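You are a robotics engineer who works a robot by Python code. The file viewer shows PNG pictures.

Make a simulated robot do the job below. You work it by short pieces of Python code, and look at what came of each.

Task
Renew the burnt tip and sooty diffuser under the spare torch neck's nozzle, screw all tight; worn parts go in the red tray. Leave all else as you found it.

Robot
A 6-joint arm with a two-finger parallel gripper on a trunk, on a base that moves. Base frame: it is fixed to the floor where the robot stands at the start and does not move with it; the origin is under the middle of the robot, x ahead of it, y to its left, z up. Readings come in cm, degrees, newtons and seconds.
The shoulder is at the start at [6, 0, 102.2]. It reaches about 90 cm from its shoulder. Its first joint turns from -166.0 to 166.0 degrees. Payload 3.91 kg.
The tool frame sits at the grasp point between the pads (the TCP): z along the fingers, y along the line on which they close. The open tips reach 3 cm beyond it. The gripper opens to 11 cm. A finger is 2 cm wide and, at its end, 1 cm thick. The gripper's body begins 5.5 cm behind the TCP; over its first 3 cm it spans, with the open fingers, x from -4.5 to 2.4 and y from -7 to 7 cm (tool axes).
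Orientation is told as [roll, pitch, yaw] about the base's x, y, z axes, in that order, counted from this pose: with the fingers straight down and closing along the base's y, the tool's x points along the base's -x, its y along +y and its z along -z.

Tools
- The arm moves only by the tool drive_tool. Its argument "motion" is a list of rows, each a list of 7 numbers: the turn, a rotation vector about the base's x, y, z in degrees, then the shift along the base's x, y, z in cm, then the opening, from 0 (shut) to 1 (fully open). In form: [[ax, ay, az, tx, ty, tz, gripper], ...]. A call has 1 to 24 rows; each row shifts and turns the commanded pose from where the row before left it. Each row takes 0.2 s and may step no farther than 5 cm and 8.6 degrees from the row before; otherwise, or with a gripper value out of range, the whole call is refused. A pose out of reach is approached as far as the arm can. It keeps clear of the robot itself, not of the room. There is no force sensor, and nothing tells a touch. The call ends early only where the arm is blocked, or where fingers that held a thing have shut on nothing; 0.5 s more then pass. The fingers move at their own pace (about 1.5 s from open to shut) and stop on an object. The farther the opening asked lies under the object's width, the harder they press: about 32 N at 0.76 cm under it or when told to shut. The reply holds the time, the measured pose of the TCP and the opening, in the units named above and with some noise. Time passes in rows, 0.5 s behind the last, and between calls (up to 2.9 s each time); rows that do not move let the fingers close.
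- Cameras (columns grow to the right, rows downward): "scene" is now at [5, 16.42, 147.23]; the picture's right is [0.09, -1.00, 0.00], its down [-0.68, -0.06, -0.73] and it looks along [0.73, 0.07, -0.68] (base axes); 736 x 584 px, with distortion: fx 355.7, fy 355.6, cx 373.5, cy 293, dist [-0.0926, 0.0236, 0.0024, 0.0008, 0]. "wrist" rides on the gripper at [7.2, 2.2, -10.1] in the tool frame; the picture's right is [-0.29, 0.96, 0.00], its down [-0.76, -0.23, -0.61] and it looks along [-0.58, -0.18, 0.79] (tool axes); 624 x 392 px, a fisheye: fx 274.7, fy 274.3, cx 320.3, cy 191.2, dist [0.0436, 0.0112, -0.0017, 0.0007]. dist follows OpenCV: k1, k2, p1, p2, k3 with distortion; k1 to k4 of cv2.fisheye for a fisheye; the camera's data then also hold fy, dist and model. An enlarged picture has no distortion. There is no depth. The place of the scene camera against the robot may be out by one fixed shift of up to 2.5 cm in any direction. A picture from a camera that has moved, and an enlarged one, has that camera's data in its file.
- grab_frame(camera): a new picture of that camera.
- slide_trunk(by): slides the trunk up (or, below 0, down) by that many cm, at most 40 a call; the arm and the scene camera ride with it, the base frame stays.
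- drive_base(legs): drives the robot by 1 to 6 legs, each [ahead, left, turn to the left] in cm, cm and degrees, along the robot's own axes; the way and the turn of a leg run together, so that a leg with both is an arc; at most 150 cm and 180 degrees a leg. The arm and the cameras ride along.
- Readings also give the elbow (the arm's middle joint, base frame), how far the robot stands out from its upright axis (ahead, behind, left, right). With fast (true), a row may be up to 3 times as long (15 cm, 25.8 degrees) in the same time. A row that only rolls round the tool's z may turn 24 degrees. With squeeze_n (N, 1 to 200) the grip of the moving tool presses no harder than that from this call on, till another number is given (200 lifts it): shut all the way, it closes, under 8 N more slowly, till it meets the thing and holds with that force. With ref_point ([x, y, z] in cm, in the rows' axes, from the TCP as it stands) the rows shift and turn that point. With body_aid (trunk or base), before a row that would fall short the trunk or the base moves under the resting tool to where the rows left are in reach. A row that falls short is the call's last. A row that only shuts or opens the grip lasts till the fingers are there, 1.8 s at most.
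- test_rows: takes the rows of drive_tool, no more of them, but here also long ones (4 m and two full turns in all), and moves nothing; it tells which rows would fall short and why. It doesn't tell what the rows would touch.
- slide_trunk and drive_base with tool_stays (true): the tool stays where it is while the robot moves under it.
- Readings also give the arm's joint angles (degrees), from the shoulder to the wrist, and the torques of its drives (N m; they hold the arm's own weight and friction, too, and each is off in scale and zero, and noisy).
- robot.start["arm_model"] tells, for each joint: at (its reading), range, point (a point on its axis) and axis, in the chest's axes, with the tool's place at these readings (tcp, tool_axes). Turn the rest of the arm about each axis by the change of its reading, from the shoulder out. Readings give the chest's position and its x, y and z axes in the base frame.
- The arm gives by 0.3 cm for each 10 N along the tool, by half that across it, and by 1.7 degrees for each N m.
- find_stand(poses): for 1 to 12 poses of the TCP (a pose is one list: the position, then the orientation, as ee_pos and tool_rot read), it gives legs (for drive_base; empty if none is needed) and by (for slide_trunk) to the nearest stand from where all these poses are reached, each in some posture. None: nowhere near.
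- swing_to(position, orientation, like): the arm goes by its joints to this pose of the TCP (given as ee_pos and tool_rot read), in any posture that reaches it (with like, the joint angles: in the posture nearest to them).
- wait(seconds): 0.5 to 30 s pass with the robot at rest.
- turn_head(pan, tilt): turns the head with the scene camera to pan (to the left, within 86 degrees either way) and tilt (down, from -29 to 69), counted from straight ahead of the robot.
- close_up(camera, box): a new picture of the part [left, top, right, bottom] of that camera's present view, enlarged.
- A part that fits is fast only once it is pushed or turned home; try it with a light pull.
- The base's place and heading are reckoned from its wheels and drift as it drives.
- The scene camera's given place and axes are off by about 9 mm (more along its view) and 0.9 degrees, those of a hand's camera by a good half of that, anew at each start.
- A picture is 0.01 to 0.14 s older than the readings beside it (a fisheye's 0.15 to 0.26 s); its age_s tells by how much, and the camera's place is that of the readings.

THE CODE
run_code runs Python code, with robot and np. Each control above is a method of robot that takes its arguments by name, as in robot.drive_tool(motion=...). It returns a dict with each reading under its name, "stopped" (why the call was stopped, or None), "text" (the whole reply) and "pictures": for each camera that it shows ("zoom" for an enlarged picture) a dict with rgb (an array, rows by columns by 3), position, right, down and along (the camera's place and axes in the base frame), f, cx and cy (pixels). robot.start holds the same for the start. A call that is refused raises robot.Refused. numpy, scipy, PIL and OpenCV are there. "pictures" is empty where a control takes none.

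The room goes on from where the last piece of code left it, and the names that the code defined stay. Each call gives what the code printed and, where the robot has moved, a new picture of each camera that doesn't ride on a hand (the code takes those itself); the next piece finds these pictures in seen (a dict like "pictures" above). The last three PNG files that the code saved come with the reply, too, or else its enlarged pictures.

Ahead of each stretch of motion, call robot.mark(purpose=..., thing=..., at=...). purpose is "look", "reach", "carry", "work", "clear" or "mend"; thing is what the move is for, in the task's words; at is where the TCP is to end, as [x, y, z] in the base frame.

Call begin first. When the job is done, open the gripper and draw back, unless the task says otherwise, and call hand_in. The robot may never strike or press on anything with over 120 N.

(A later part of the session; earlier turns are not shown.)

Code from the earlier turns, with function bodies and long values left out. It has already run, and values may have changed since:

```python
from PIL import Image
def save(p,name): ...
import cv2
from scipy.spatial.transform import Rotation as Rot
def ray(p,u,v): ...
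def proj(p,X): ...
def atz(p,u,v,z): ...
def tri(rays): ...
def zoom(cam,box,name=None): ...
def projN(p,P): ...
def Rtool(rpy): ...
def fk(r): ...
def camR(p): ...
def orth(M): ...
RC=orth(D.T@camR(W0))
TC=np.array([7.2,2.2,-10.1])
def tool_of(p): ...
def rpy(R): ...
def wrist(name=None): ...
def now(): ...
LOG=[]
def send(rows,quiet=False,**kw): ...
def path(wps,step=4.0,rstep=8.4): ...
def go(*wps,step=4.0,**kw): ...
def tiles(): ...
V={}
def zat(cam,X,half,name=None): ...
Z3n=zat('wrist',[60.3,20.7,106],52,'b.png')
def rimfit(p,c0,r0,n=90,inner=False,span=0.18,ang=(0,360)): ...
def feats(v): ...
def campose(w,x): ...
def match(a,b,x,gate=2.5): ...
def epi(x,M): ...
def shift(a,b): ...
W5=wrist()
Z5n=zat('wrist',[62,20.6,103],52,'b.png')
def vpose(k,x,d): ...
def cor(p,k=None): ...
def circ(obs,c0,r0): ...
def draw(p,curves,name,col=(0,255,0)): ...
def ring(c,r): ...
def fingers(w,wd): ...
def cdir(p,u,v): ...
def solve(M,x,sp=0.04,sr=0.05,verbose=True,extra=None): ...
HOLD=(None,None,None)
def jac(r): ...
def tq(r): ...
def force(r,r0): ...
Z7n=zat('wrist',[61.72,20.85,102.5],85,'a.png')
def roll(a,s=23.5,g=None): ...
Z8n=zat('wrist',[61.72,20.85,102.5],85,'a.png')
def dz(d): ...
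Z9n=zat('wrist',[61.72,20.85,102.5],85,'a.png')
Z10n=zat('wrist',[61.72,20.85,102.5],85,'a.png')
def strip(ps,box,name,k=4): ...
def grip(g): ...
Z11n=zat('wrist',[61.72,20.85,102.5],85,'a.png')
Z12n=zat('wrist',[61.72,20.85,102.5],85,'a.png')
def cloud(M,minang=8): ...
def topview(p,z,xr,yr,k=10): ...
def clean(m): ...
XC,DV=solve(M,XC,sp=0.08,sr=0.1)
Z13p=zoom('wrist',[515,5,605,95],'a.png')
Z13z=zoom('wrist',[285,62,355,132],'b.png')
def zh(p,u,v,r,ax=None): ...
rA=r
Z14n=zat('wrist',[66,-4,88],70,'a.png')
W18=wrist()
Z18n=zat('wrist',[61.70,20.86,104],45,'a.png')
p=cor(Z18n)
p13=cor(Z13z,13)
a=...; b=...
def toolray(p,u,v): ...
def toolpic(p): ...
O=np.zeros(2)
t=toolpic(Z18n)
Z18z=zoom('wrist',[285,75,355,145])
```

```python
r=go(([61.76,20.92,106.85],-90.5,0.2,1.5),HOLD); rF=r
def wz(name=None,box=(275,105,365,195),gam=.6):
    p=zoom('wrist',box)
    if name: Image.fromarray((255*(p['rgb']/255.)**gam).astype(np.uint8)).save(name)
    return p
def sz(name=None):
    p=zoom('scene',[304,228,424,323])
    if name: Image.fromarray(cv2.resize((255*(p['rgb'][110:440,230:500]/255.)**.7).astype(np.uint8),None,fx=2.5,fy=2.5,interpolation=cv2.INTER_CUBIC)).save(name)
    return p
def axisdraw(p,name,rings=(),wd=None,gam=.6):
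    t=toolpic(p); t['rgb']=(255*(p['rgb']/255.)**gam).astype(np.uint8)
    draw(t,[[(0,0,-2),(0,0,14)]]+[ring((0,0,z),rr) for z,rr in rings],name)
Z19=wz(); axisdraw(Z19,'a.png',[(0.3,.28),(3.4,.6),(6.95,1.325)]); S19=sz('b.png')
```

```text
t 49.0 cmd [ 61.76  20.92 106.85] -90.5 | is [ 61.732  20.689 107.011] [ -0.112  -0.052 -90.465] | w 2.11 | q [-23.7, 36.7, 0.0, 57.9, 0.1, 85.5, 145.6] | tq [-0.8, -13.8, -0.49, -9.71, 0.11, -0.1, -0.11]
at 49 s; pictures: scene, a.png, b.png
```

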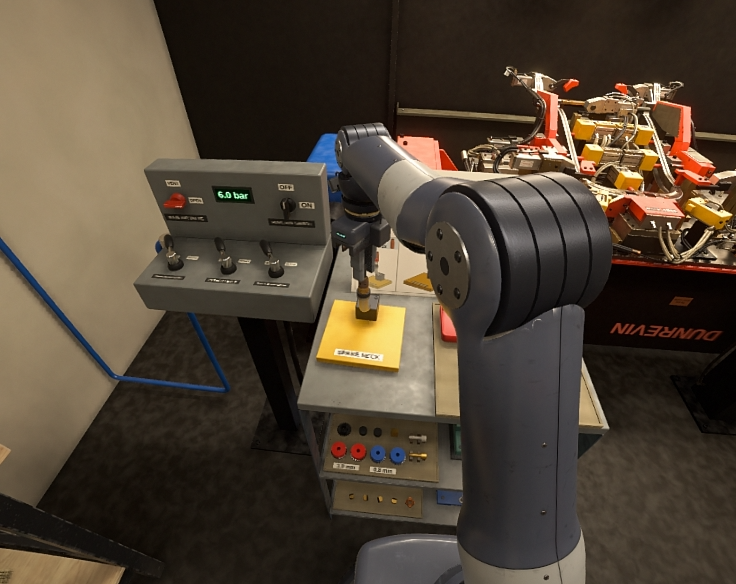

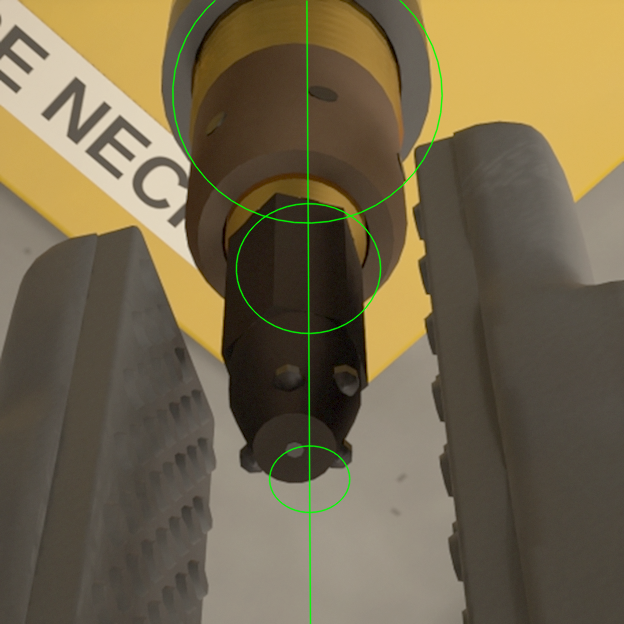

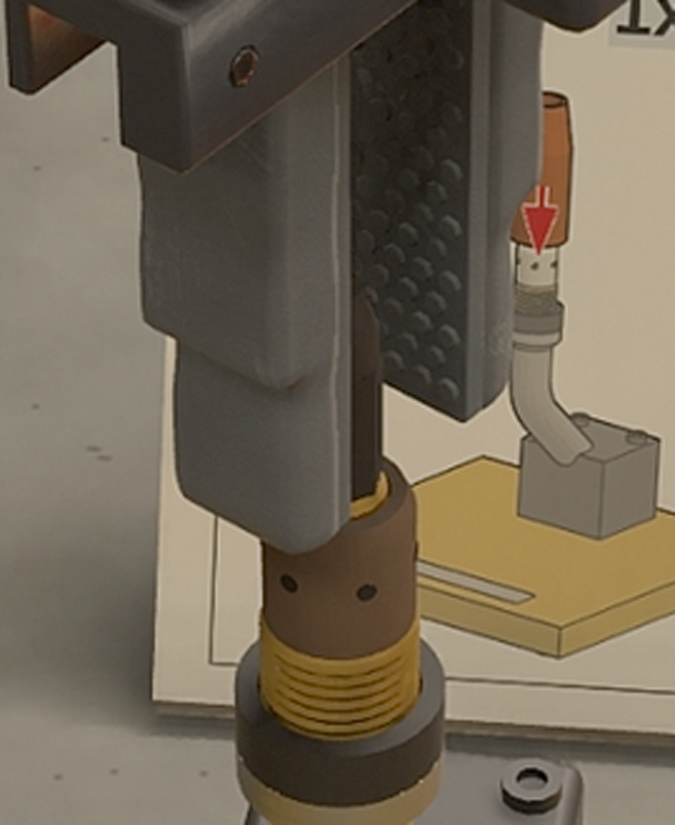

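```python
for s,o,P,e in LOG:
    F,A=fk(o); print(o['t'],round(s['Y']),'cam',np.round(P-s['P'],2),'ee',np.round(o['ee_pos']-s['P'],2),'fk',np.round(F-s['P'],2),np.round(e[:2],2),o['chest position'],o['grip_width'])
```

```text
4.8 -15 cam [-0.13  0.1   0.04] ee [-0.11  0.28  0.05] fk [-0.04  0.07  0.09] [ 0.07 -0.11] [26.57, -25.39, 102.21] 6.02
6.7 -68 cam [ 0.12 -0.08  0.06] ee [ 0.1   0.11 -0.02] fk [ 0.1  -0.06  0.07] [-0.22 -0.28] [26.6, -25.37, 102.21] 6.02
8.5 -111 cam [-0.14 -0.12 -0.12] ee [-0.07 -0.01 -0.03] fk [-0.12 -0.17  0.  ] [0.12 0.12] [26.6, -25.37, 102.21] 5.53
10.0 -111 cam [-0.07 -0.06  0.14] ee [0.   0.07 0.11] fk [ 0.02 -0.13  0.07] [ 0.1  -0.09] [26.6, -25.37, 102.21] 4.64
10.9 -111 cam [ 0.01 -0.1   0.09] ee [-0.03 -0.07 -0.06] fk [-0.06 -0.09  0.01] [ 0.13 -0.17] [26.59, -25.38, 102.2] 2.6
12.1 -87 cam [ 0.07 -0.07  0.09] ee [-0.11  0.11 -0.12] fk [-0.06 -0.07  0.05] [ 0.05 -0.31] [26.58, -25.38, 102.21] 2.59
14.1 69 cam [-0.03 -0.04 -0.03] ee [-0.01  0.04 -0.09] fk [-0.02 -0.05  0.01] [ 0.01 -0.18] [26.57, -25.38, 102.2] 2.59
16.0 221 cam [-0.02 -0.14 -0.14] ee [ 0.02  0.03 -0.07] fk [-0.02 -0.07 -0.13] [ 0.05 -0.06] [26.61, -25.34, 102.19] 2.59
20.0 -111 cam [ 0.12 -0.07  0.01] ee [ 0.12 -0.01  0.  ] fk [ 0.08 -0.05 -0.02] [ 0.21 -0.16] [26.6, -25.37, 102.21] 3.81
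21.1 -111 cam [-0.09 -0.07 -0.02] ee [-0.04  0.07  0.  ] fk [-0.03 -0.    0.04] [ 0.07 -0.23] [26.58, -25.36, 102.21] 2.61
24.9 221 cam [ 0.04  0.08 -0.18] ee [ 0.09  0.05 -0.19] fk [ 0.   -0.03 -0.14] [ 0.02 -0.14] [26.62, -25.34, 102.2] 2.61
29.2 -111 cam [-0.02 -0.04 -0.05] ee [ 0.06  0.04 -0.06] fk [-0.01 -0.02  0.04] [0.17 0.06] [26.6, -25.37, 102.21] 2.61
33.0 221 cam [-0.04  0.03 -0.09] ee [ 0.07  0.08 -0.04] fk [ 0.04 -0.04 -0.02] [-0.    0.02] [26.6, -25.36, 102.21] 2.65
34.6 221 cam [-0.15  0.06 -0.15] ee [-0.13  0.23 -0.01] fk [-0.14  0.01 -0.07] [0.04 0.09] [26.6, -25.36, 102.2] 2.65
39.6 45 cam [-0.06 -0.04  0.06] ee [-0.04 -0.1  -0.02] fk [-0.03 -0.14  0.03] [-0.17  0.17] [26.62, -25.42, 102.21] 2.65
40.3 45 cam [ 0.01 -0.35  0.1 ] ee [ 0.09 -0.02 -0.13] fk [ 0.04 -0.17  0.05] [-0.27  0.17] [26.62, -25.42, 102.21] 2.65
40.8 45 cam [ 0.03 -0.05  0.06] ee [-0.05  0.03 -0.06] fk [ 0.05 -0.09  0.04] [-0.23  0.13] [26.62, -25.42, 102.2] 2.65
41.2 45 cam [ 0.06 -0.21  0.23] ee [-0.05 -0.01  0.07] fk [-0.   -0.12  0.18] [-0.15  0.08] [26.6, -25.42, 102.22] 2.65
41.9 45 cam [ 0.11 -0.16  0.06] ee [ 0.06 -0.04  0.05] fk [ 0.06 -0.1   0.  ] [-0.14  0.12] [26.61, -25.42, 102.2] 4.1
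43.5 25 cam [ 0.03 -0.09  0.02] ee [ 0.16  0.05 -0.04] fk [ 0.11 -0.09  0.04] [-0.14  0.03] [26.6, -25.43, 102.21] 4.1
47.9 -95 cam [-0.11 -0.05  0.17] ee [0.05 0.08 0.24] fk [-0.01 -0.02  0.13] [-0.01 -0.24] [26.6, -25.37, 102.21] 2.42
49.0 -90 cam [-0.03 -0.23  0.16] ee [ 0.    0.05 -0.05] fk [ 0.02 -0.09  0.13] [-0.11 -0.05] [26.6, -25.37, 102.21] 2.11
at 49 s; pictures: none, as the robot has not moved
```

```python
def rect(p,z0=-2,z1=10,hw=2.0,k=70,gam=.55):
    t=toolpic(p); o=t['position']; e=-o[:2]/np.linalg.norm(o[:2]); l=np.array([e[1],-e[0],0])
    s=np.arange(-hw,hw,1/k); z=np.arange(z0,z1,1/k); Zg,Sg=np.meshgrid(z,s,indexing='ij')
    uv=projN(t,Sg[...,None]*l+Zg[...,None]*np.array([0,0,1.])).astype(np.float32)
    m=cv2.remap((255*(p['rgb']/255.)**gam).astype(np.uint8),uv[...,0],uv[...,1],cv2.INTER_CUBIC)
    return m,s,z
def rects(ps,name,**kw):
    out=[]
    for p in ps:
        m,s,z=rect(p,**kw); m=m.copy(); c=int(np.argmin(abs(s))); m[::4,c]=(0,255,0)
        for zz in range(int(np.ceil(z[0])),int(z[-1])+1):
            i=int(np.argmin(abs(z-zz))); m[i,:12]=(0,255,0); m[i,c-4:c+5]=(0,255,0); cv2.putText(m,str(zz),(12,i+4),0,.4,(0,255,0))
        out.append(m)
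    Image.fromarray(np.concatenate(out,1)).save(name)
def edges(p,za,zb,guess,tol=.25):
    m,s,z=rect(p,za,zb,2.2,200,1.0); v=m.astype(float).mean(0); g=np.linalg.norm(v[4:]-v[:-4],axis=1); s=s[2:-2]
    return [round(float(s[np.where(abs(s-q)<tol,g,0).argmax()]),3) for q in guess]
rects([Z7n,Z9n,Z12n,Z19,Z18z],'a.png',z1=12,k=60)
print('D',np.linalg.norm((TC+XC[3:6])[:2]))
for p in (Z7n,Z8n,Z9n,Z10n,Z11n,Z12n,Z14n): print(edges(p,3.3,3.7,[-1.35,1.35],.15),edges(p,4.3,4.6,[-1.35,1.35],.15))
print(edges(Z19,7.0,7.5,[-1.45,1.25]),edges(Z18z,11.1,11.6,[-1.25,1.45]))
```

```text
D 7.20924213089244
[-1.4, 1.33] [-1.4, 1.225]
[-1.37, 1.265] [-1.38, 1.205]
[-1.37, 1.205] [-1.375, 1.205]
[-1.365, 1.29] [-1.37, 1.285]
[-1.345, 1.3] [-1.345, 1.215]
[-1.355, 1.31] [-1.365, 1.225]
[-1.355, 1.215] [-1.36, 1.22]
[-1.46, 1.235] [-1.27, 1.43]
at 49 s; pictures: a.png
```

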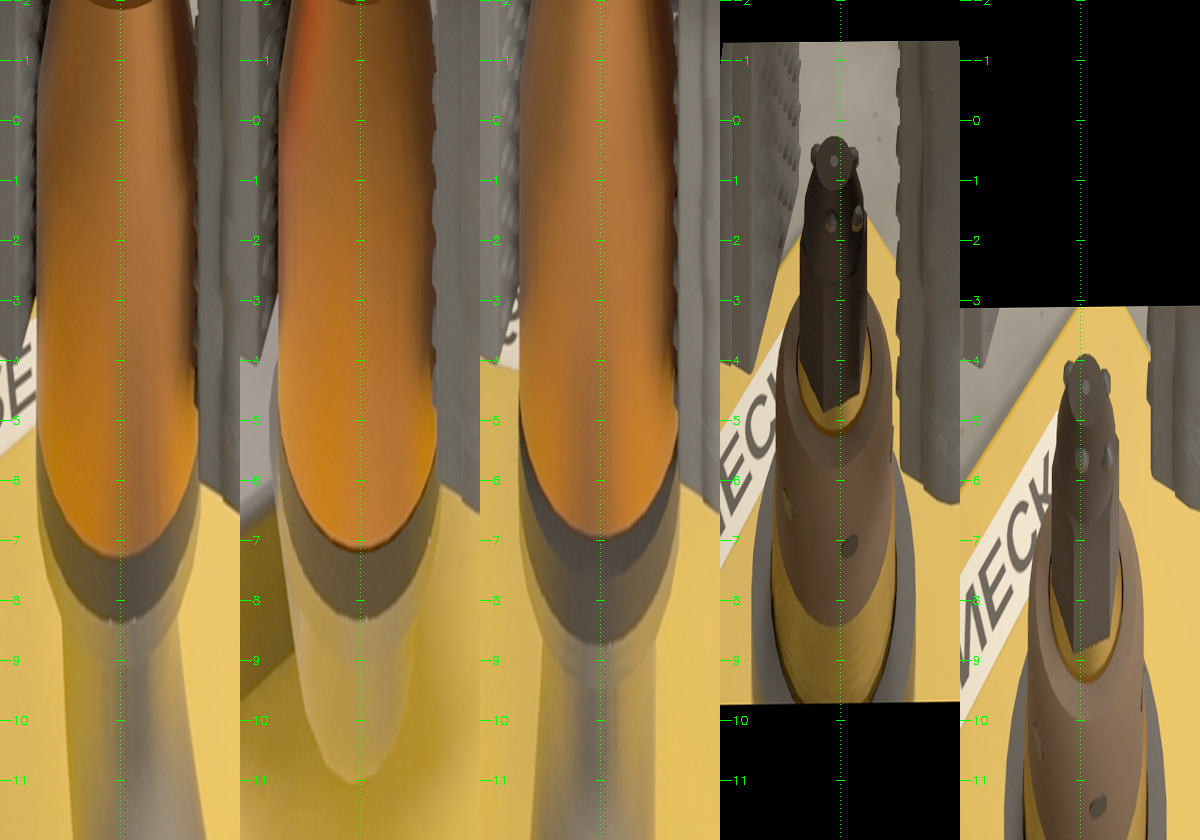

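```python
Dh=np.linalg.norm((TC+XC[3:6])[:2]); ZC=(TC+XC[3:6])[2]
def offs(e,R,yaw):
    a=np.arctan(np.array(e)/Dh); d=R/np.sin((a[1]-a[0])/2); m=a.mean()
    o=(TC+XC[3:6])[:2]; f=-o/Dh; l=np.array([f[1],-f[0]]); c=o+d*(np.cos(m)*f+np.sin(m)*l)
    return dict(lat=round(d*np.sin(m),3),far=round(d*np.cos(m)-Dh,3),world=(Rtool([0,0,yaw])@np.r_[c,0])[:2])
for p,za,zb,g,R,y in [(Z19,8.0,8.6,[-1.48,1.26],1.325,-90.5),(Z18z,12.0,12.6,[-1.25,1.45],1.325,-95),(Z13z,14.2,14.8,[-1.35,1.35],1.325,221),
                   (Z19,5.0,5.6,[-1.07,.88],.96,-90.5),(Z18z,8.8,9.4,[-.87,1.05],.96,-95),(Z13z,11,11.6,[-.96,.96],.96,221)]:
    e=edges(p,za,zb,g,.1); print(e,offs(e,R,y))
```

```text
[-1.485, 1.255] {'lat': np.float64(-0.109), 'far': np.float64(-0.111), 'world': array([-0.072,  0.138])}
[-1.275, 1.435] {'lat': np.float64(0.077), 'far': np.float64(-0.036), 'world': array([0.085, 0.005])}
[-1.28, 1.45] {'lat': np.float64(0.081), 'far': np.float64(-0.086), 'world': array([ 0.112, -0.038])}
[-1.085, 0.98] {'lat': np.float64(-0.048), 'far': np.float64(-0.438), 'world': array([0.082, 0.433])}
[-0.88, 1.06] {'lat': np.float64(0.088), 'far': np.float64(-0.009), 'world': array([ 0.086, -0.023])}
[-0.895, 1.06] {'lat': np.float64(0.08), 'far': np.float64(-0.064), 'world': array([ 0.091, -0.047])}
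at 49 s; pictures: none, as the robot has not moved
```

```python
r=send([[0,0,0,-0.06,0.08,-0.05,0.16]]+grip(0)+grip(0)); print(force(r,rF))
Z20=wz(); S20=sz()
robot.mark(purpose='work',thing='burnt tip',at=[61.7,21,107])
r=send(roll(30,6)+dz(0)); print(force(r,rF))
Z21=wz('c.png'); S21=sz('b.png'); rects([Z19,Z20,Z21],'a.png',z0=-1)
```

```text
t 49.9 cmd [ 61.7  21.  106.8] -90.5 | is [ 61.654  20.807 106.896] [ -0.142  -0.164 -90.402] | w 1.0 | q [-23.8, 36.8, 0.0, 57.9, 0.0, 85.5, 145.7] | tq [-0.74, -13.86, -0.35, -10.22, 0.23, -0.48, -0.09]
F on thing [1.  1.5 0.2]  Mz -0.02
t 51.3 cmd [ 61.7  21.  106.8] -60.5 | is [ 61.689  20.824 106.901] [ -0.094  -0.296 -60.601] | w 1.0 | q [-23.9, 36.7, 0.0, 58.0, -0.2, 85.3, 116.0] | tq [-1.56, -13.94, -0.52, -10.29, 0.53, -0.29, -0.12]
F on thing [-0.6  1.8  0.6]  Mz 0.01
at 51 s; pictures: scene, c.png, b.png, a.png
```

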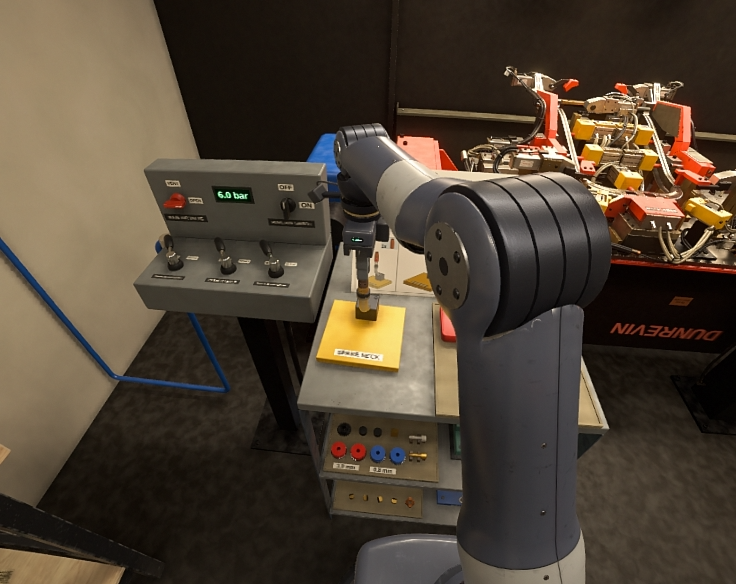

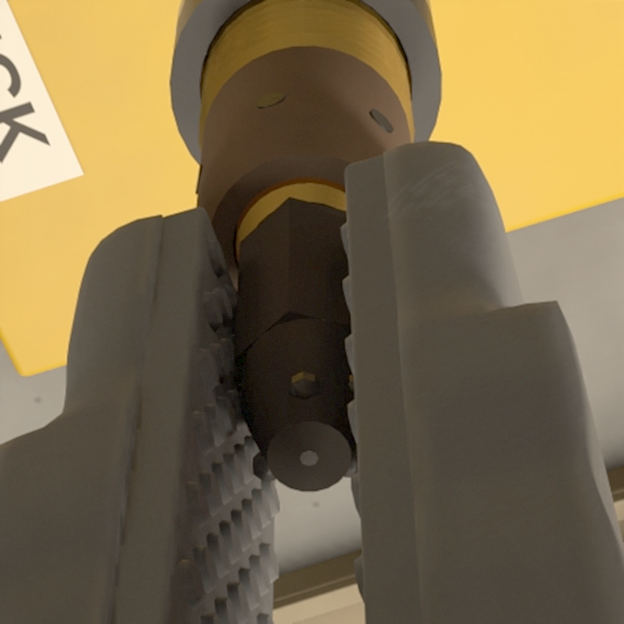

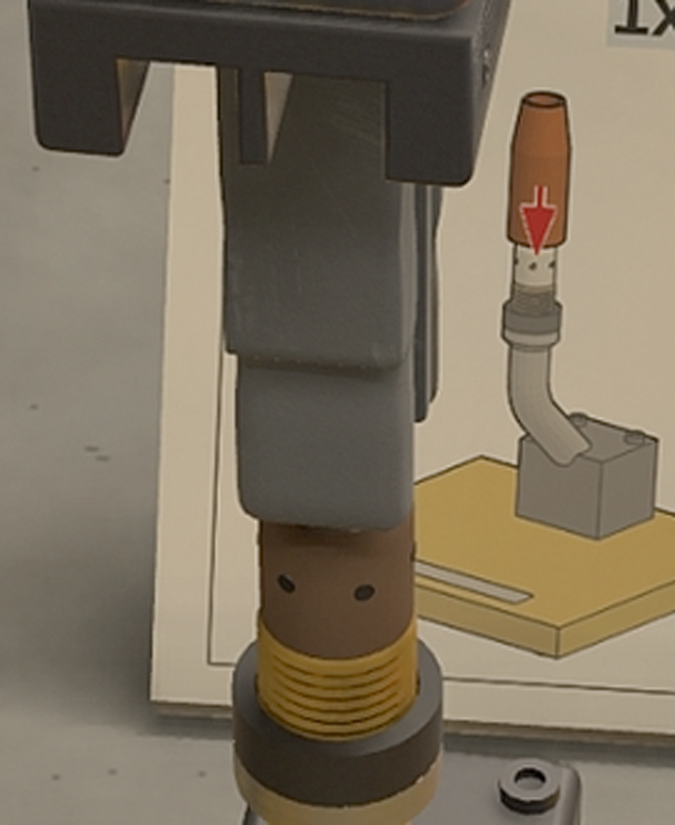

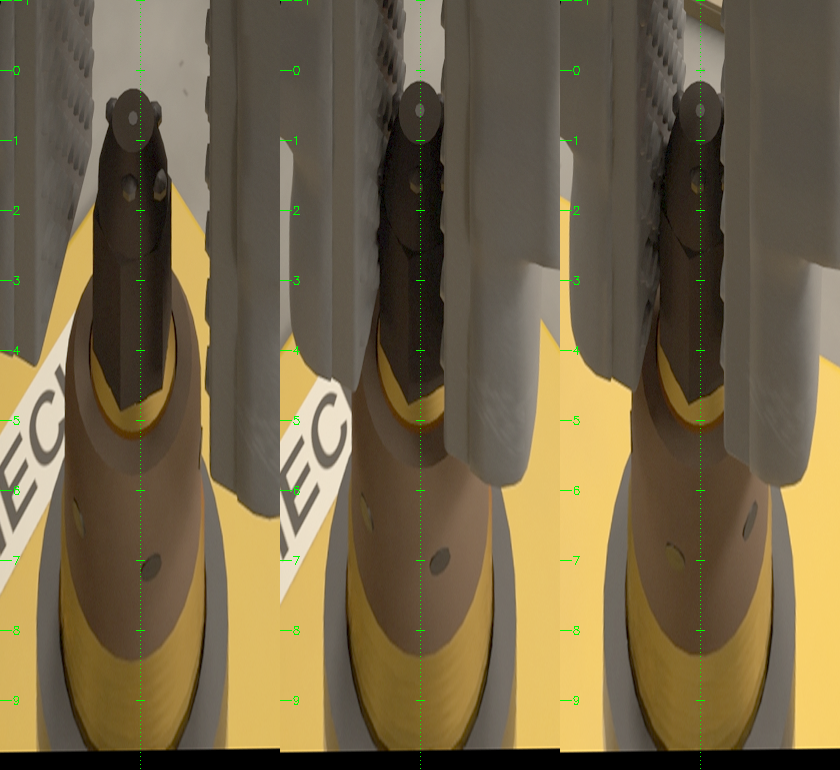

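```python
r=send([[0,0,8,0,0,0.06,0]]+roll(142)+dz(0)*2); print(force(r,rF))
Z22=wz()
for p,y in ((Z20,-90.5),(Z21,-60.5),(Z22,89.5)):
    e=edges(p,8,8.6,[-1.37,1.37],.2); print(e,offs(e,1.325,y))
r=send([[0,0,8,0,0,0.06,0]]+roll(104)+[[0,0,8,0,0,0.14,0]]+dz(0)*2); print(force(r,rF))
Z23=wz('c.png'); S23=sz('b.png'); rects([Z20,Z22,Z23],'a.png',z0=-1)
```

```text
t 53.3 cmd [ 61.7   21.   106.86] 89.5 | is [ 61.707  20.937 106.934] [ 0.114 -0.063 89.626] | w 1.0 | q [-23.8, 36.6, 0.0, 58.1, 0.1, 85.1, -34.5] | tq [-0.32, -13.09, -0.42, -8.37, -0.07, -0.06, -0.06]
F on thing [ 0.1 -1.3 -2.4]  Mz -0.05
[-1.385, 1.37] {'lat': np.float64(-0.007), 'far': np.float64(-0.149), 'world': array([0.037, 0.145])}
[-1.39, 1.36] {'lat': np.float64(-0.014), 'far': np.float64(-0.137), 'world': array([-0.045,  0.13 ])}
[-1.395, 1.355] {'lat': np.float64(-0.019), 'far': np.float64(-0.137), 'world': array([-0.022, -0.136])}
t 55.2 cmd [ 61.7   21.   107.06] 209.5 | is [ 61.579  20.924 106.932] [   0.205   -0.154 -150.339] | w 1.0 | q [-23.9, 36.6, 0.0, 58.0, 0.0, 85.6, -154.4] | tq [-0.47, -16.13, -0.36, -12.26, -0.02, -0.17, -0.04]
F on thing [1.1 0.7 5.6]  Mz -0.07
at 55 s; pictures: scene, c.png, b.png, a.png
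```

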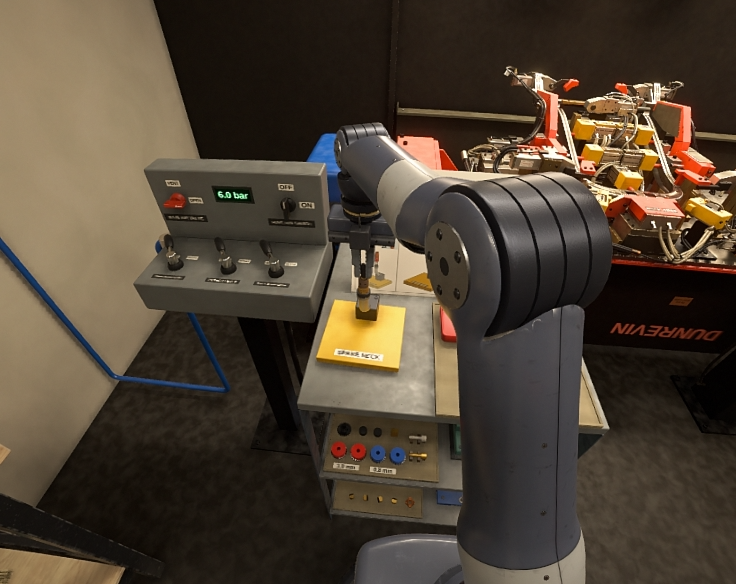

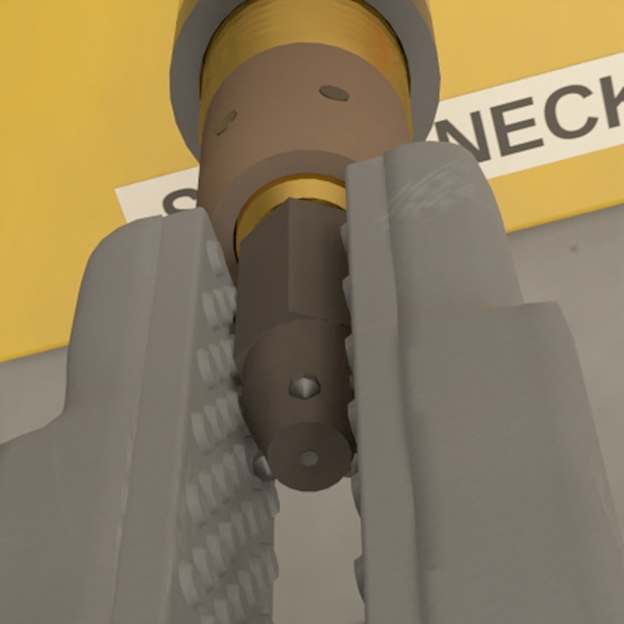

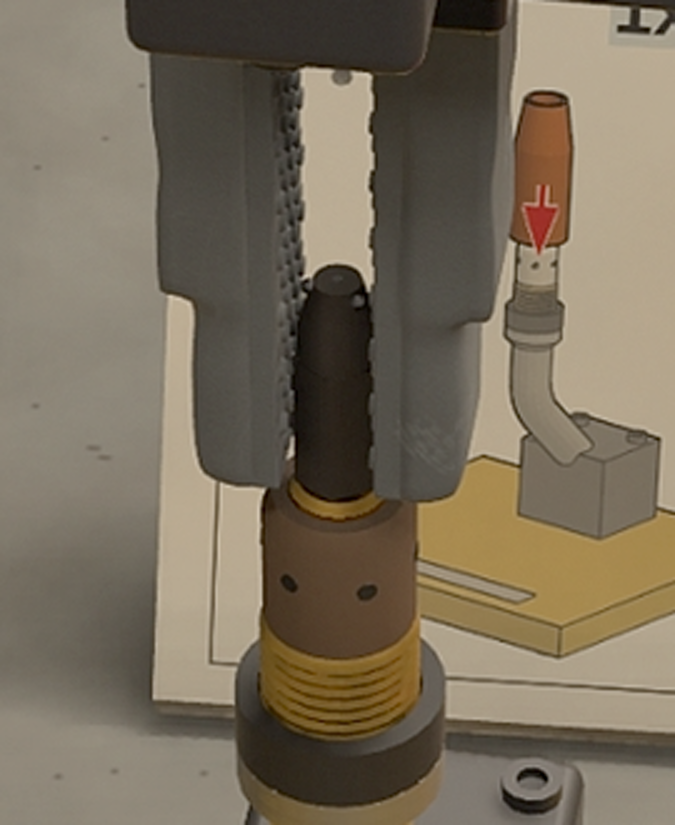

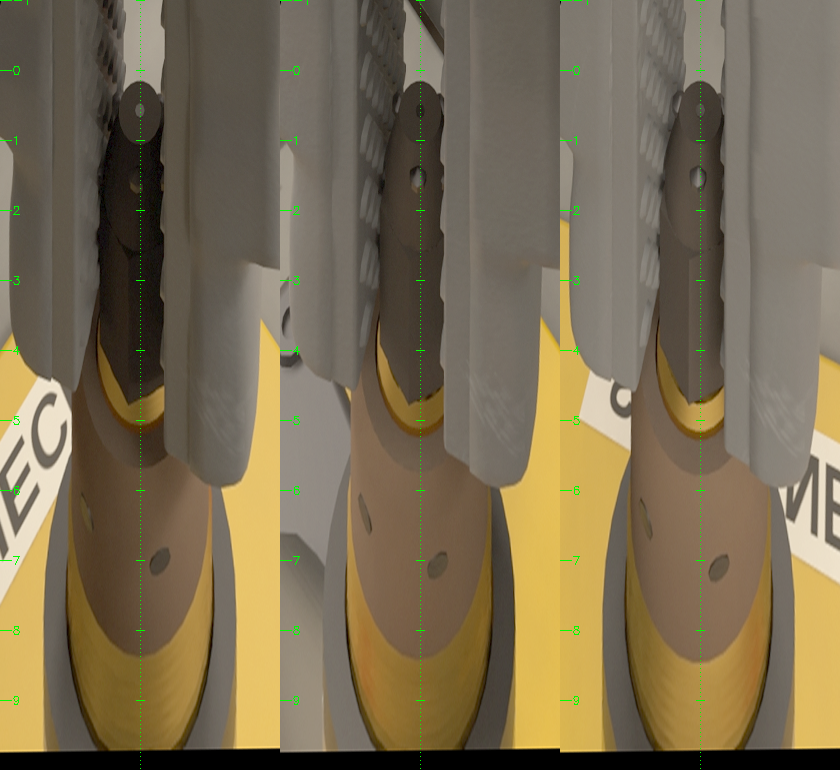

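```python
def tip_stroke():
    r=send(grip(0.19)+[[0,0,-8,0,0,-0.18,0.19]]+roll(-292,g=0.19)+[[0,0,0,0,0,0,0.19]]+grip(0)+grip(0)); print(force(r,rF))
    r=send([[0,0,8,0,0,0.08,0]]+roll(138)+[[0,0,8,0,0,0.08,0]]+roll(138)+[[0,0,8,0,0,0.1,0]]+dz(0)*2); print(force(r,rF))
    return r
r=tip_stroke()
Z24=wz('c.png'); S24=sz('b.png'); rects([Z20,Z23,Z24],'a.png',z0=-1)
```

```text
t 60.1 cmd [ 61.7   21.   106.88] -90.5 | is [ 61.654  20.93  106.987] [  0.021  -0.22  -90.237] | w 1.0 | q [-23.9, 36.7, 0.0, 58.0, -0.1, 85.5, 145.5] | tq [-0.63, -14.06, -0.42, -9.22, 0.13, -0.1, -0.09]
F on thing [-0.1 -0.6 -0.3]  Mz -0.02
t 63.6 cmd [ 61.7   21.   107.14] 209.5 | is [ 61.591  20.856 107.005] [   0.186   -0.179 -150.428] | w 1.0 | q [-23.9, 36.7, 0.0, 57.9, -0.1, 85.6, -154.3] | tq [-1.45, -16.1, -0.45, -12.53, 0.39, -0.33, -0.12]
F on thing [0.2 2.4 5.7]  Mz 0.01
at 64 s; pictures: scene, c.png, b.png, a.png
```

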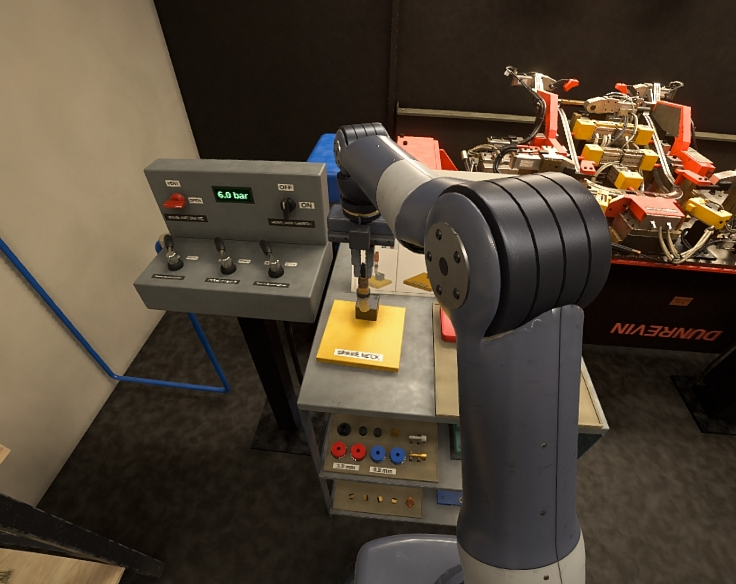

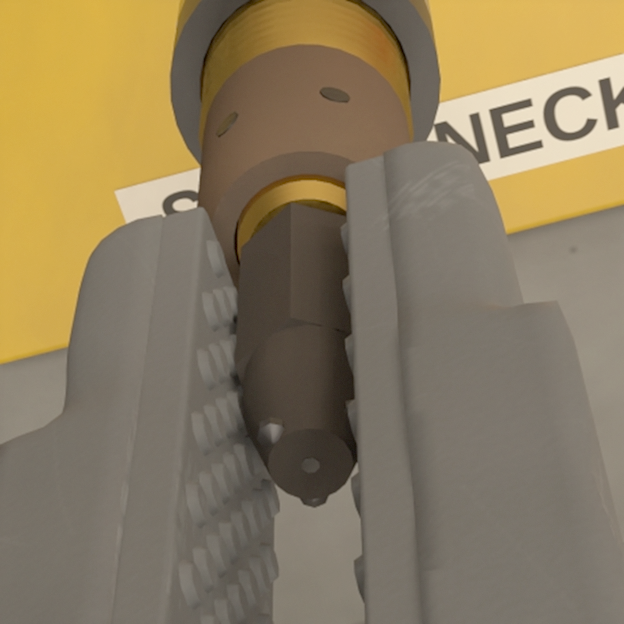

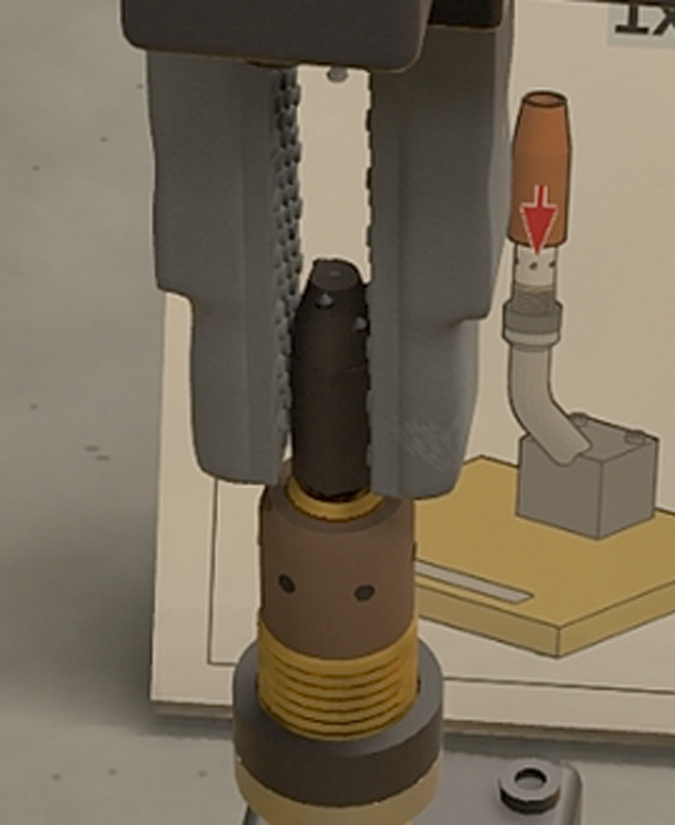

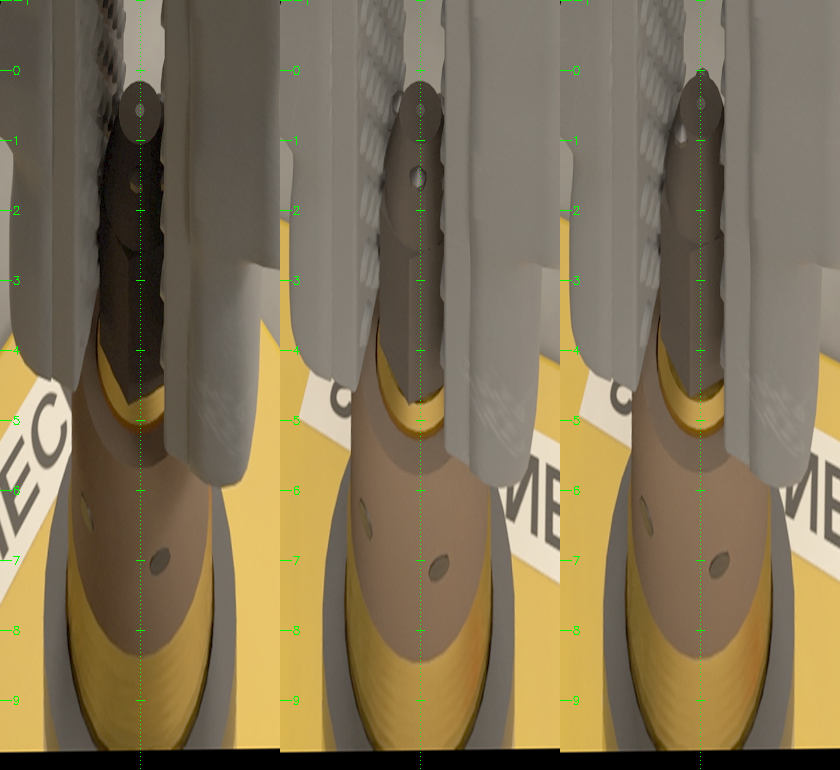

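```python
r=tip_stroke()
Z25=wz('c.png'); S25=sz('b.png'); rects([Z20,Z24,Z25],'a.png',z0=-1)
```

```text
t 68.0 cmd [ 61.7   21.   106.96] -90.5 | is [ 61.543  20.899 106.914] [  0.008  -0.033 -90.622] | w 1.0 | q [-23.9, 36.7, 0.0, 58.0, 0.0, 85.4, 145.9] | tq [-1.24, -14.5, -0.46, -10.44, 0.34, -0.36, -0.09]
F on thing [-0.1  1.5  1.3]  Mz -0.02
t 71.6 cmd [ 61.7   21.   107.22] 209.5 | is [ 61.642  20.947 107.106] [   0.127    0.073 -150.509] | w 1.0 | q [-23.9, 36.6, 0.0, 57.9, 0.0, 85.5, -154.3] | tq [-0.22, -16.27, -0.34, -12.78, 0.11, -0.2, -0.13]
F on thing [1.8 0.9 6.4]  Mz 0.02
at 72 s; pictures: scene, c.png, b.png, a.png
```

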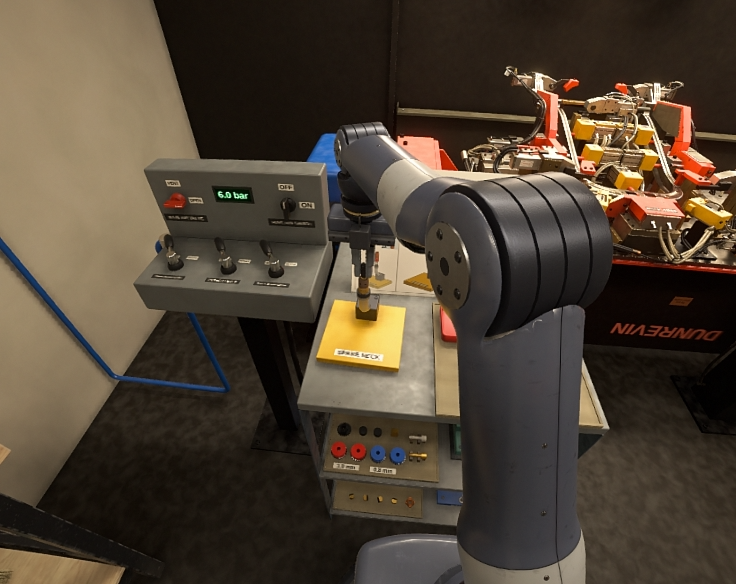

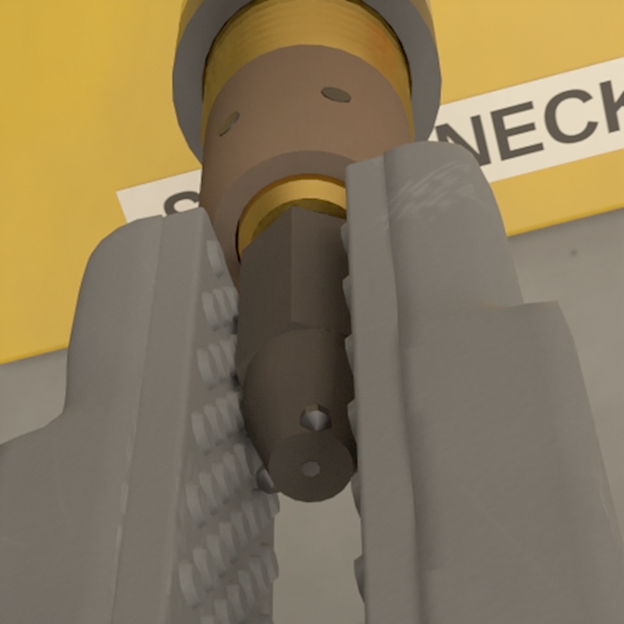

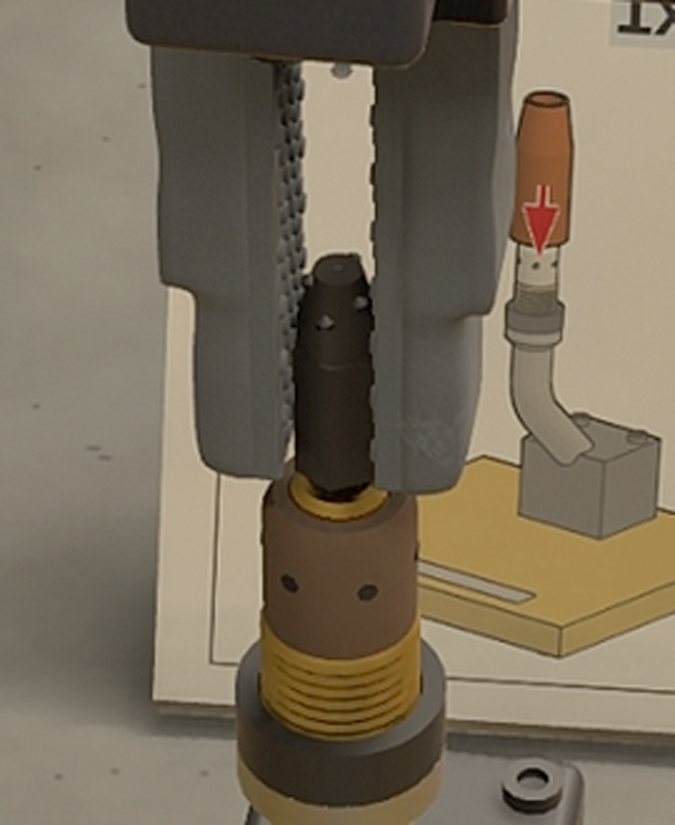

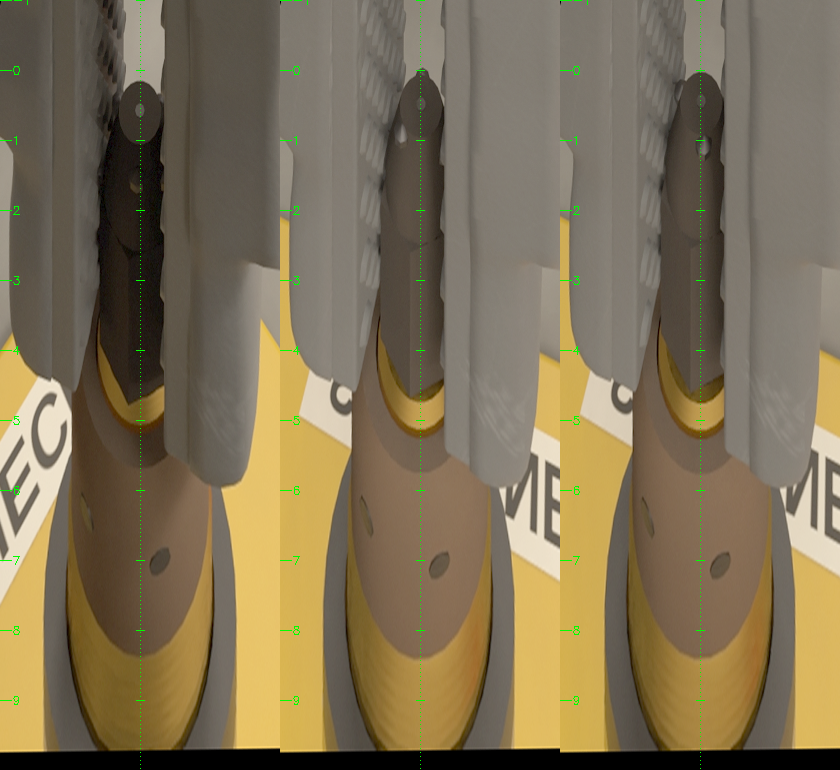

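```python
r=tip_stroke()
Z26=wz('c.png'); S26=sz('b.png'); rects([Z20,Z25,Z26],'a.png',z0=-1)
```

```text
t 76.0 cmd [ 61.7   21.   107.04] -90.5 | is [ 61.694  20.746 107.07 ] [ -0.065   0.017 -90.594] | w 1.0 | q [-23.8, 36.5, 0.0, 57.9, 0.1, 85.5, 145.7] | tq [-0.71, -13.75, -0.4, -9.47, 0.13, 0.01, -0.12]
F on thing [-0.2 -0.6 -0.2]  Mz 0.01
t 79.5 cmd [ 61.7  21.  107.3] 209.5 | is [ 61.76   20.984 107.479] [   0.28    -0.001 -150.637] | w 1.0 | q [-23.9, 36.6, 0.0, 57.3, -0.1, 86.2, -154.1] | tq [-0.31, -14.12, -0.49, -9.57, 0.05, -0.14, -0.06]
F on thing [ 0.5 -0.6  0.1]  Mz -0.05
at 80 s; pictures: scene, c.png, b.png, a.png
```

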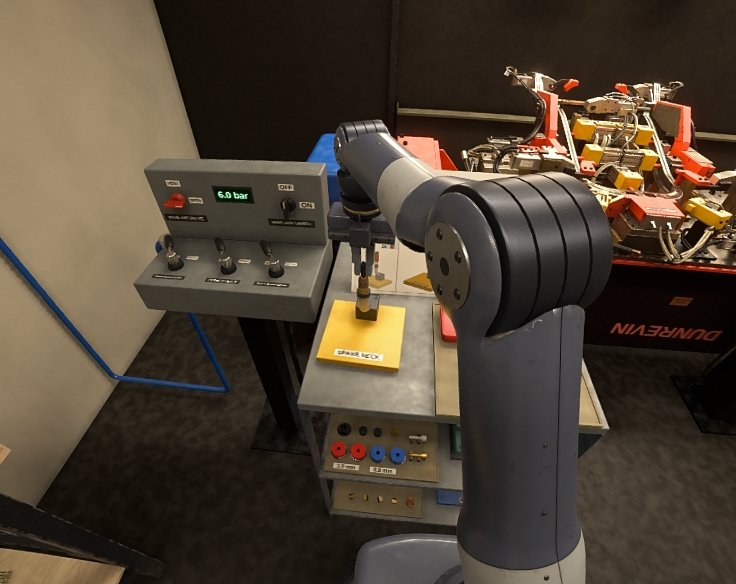

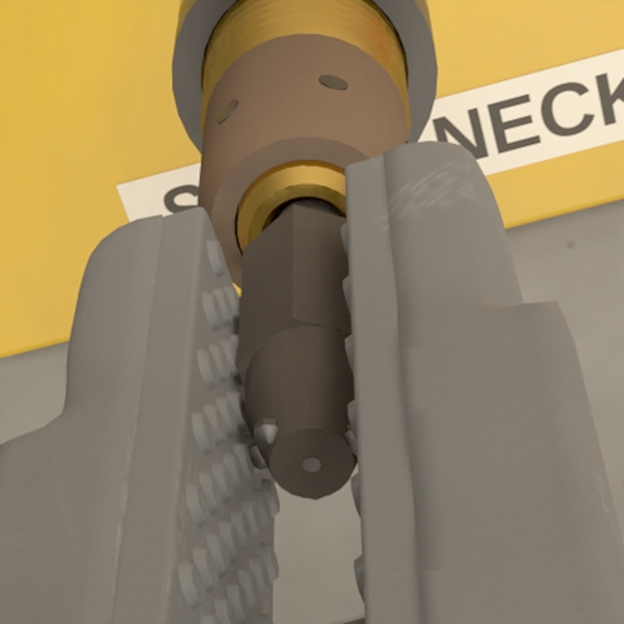

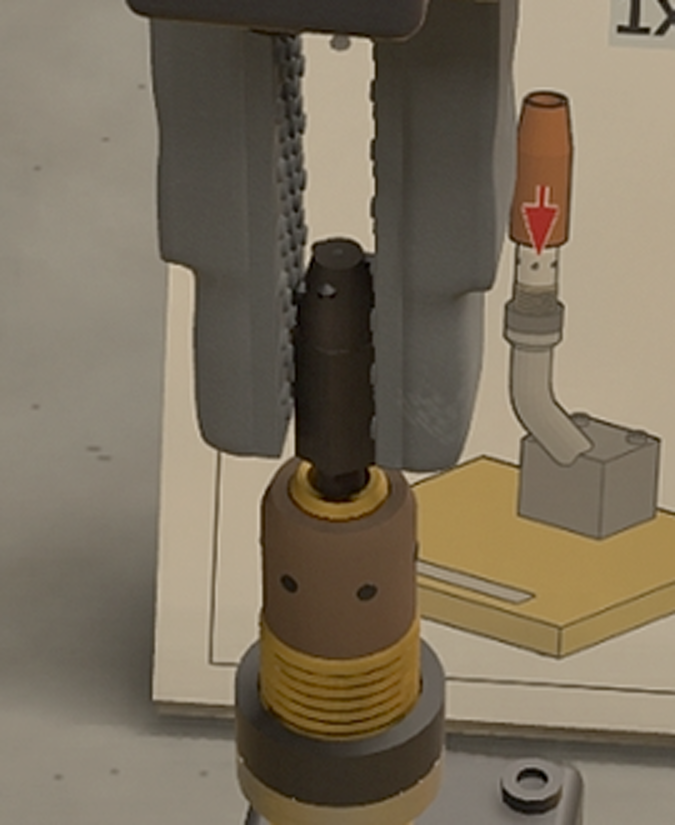

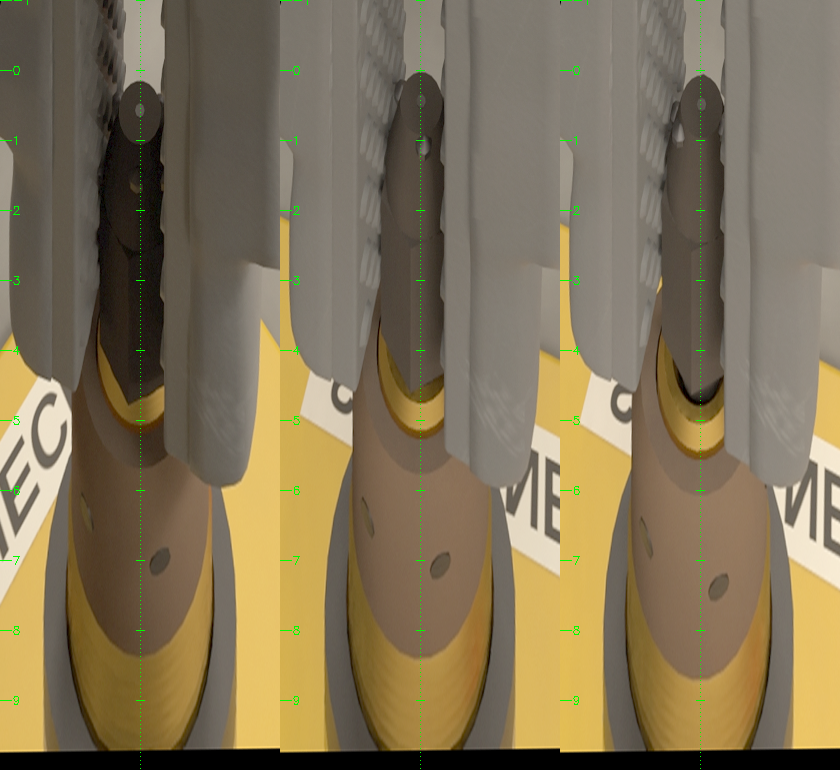

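```python
C=[tri([ray(cor(Z13p,13),*a),ray(cor(W5,5),*b)]) for a,b in [((75,426),(474,57)),((269,393),(534,101)),((206,564),(503,154)),((42,580),(436,118))]]
print(C); TR=np.mean([c[0] for c in C],0); print(TR)
robot.mark(purpose='carry',thing='burnt tip',at=[78.5,2,92])
r=go(([61.7,21.0,110.2],None,None,0.75),HOLD,HOLD); print(force(r,rF))
Z27=wz('c.png',box=(270,80,370,180)); S27=sz('b.png'); rects([Z26,Z27],'a.png',z0=-1,z1=12)
```

```text
[(array([79.048, 10.213, 86.816]), [0.196, 0.196]), (array([85.9  , -1.031, 86.798]), [0.108, 0.108]), (array([76.291, -2.89 , 91.342]), [0.446, 0.446]), (array([70.432,  5.455, 87.029]), [0.288, 0.288])]
[77.918  2.937 87.996]
t 80.8 cmd [ 61.7  21.  110.2] 209.5 | is [ 61.655  20.923 110.25 ] [   0.149   -0.125 -150.792] | w 1.0 | q [-24.0, 36.0, 0.0, 53.4, -0.1, 90.7, -153.9] | tq [-0.42, -14.53, -0.33, -9.41, 0.04, -0.07, -0.08]
F on thing [ 0.1 -1.   0.4]  Mz -0.03
at 81 s; pictures: scene, c.png, b.png, a.png
```

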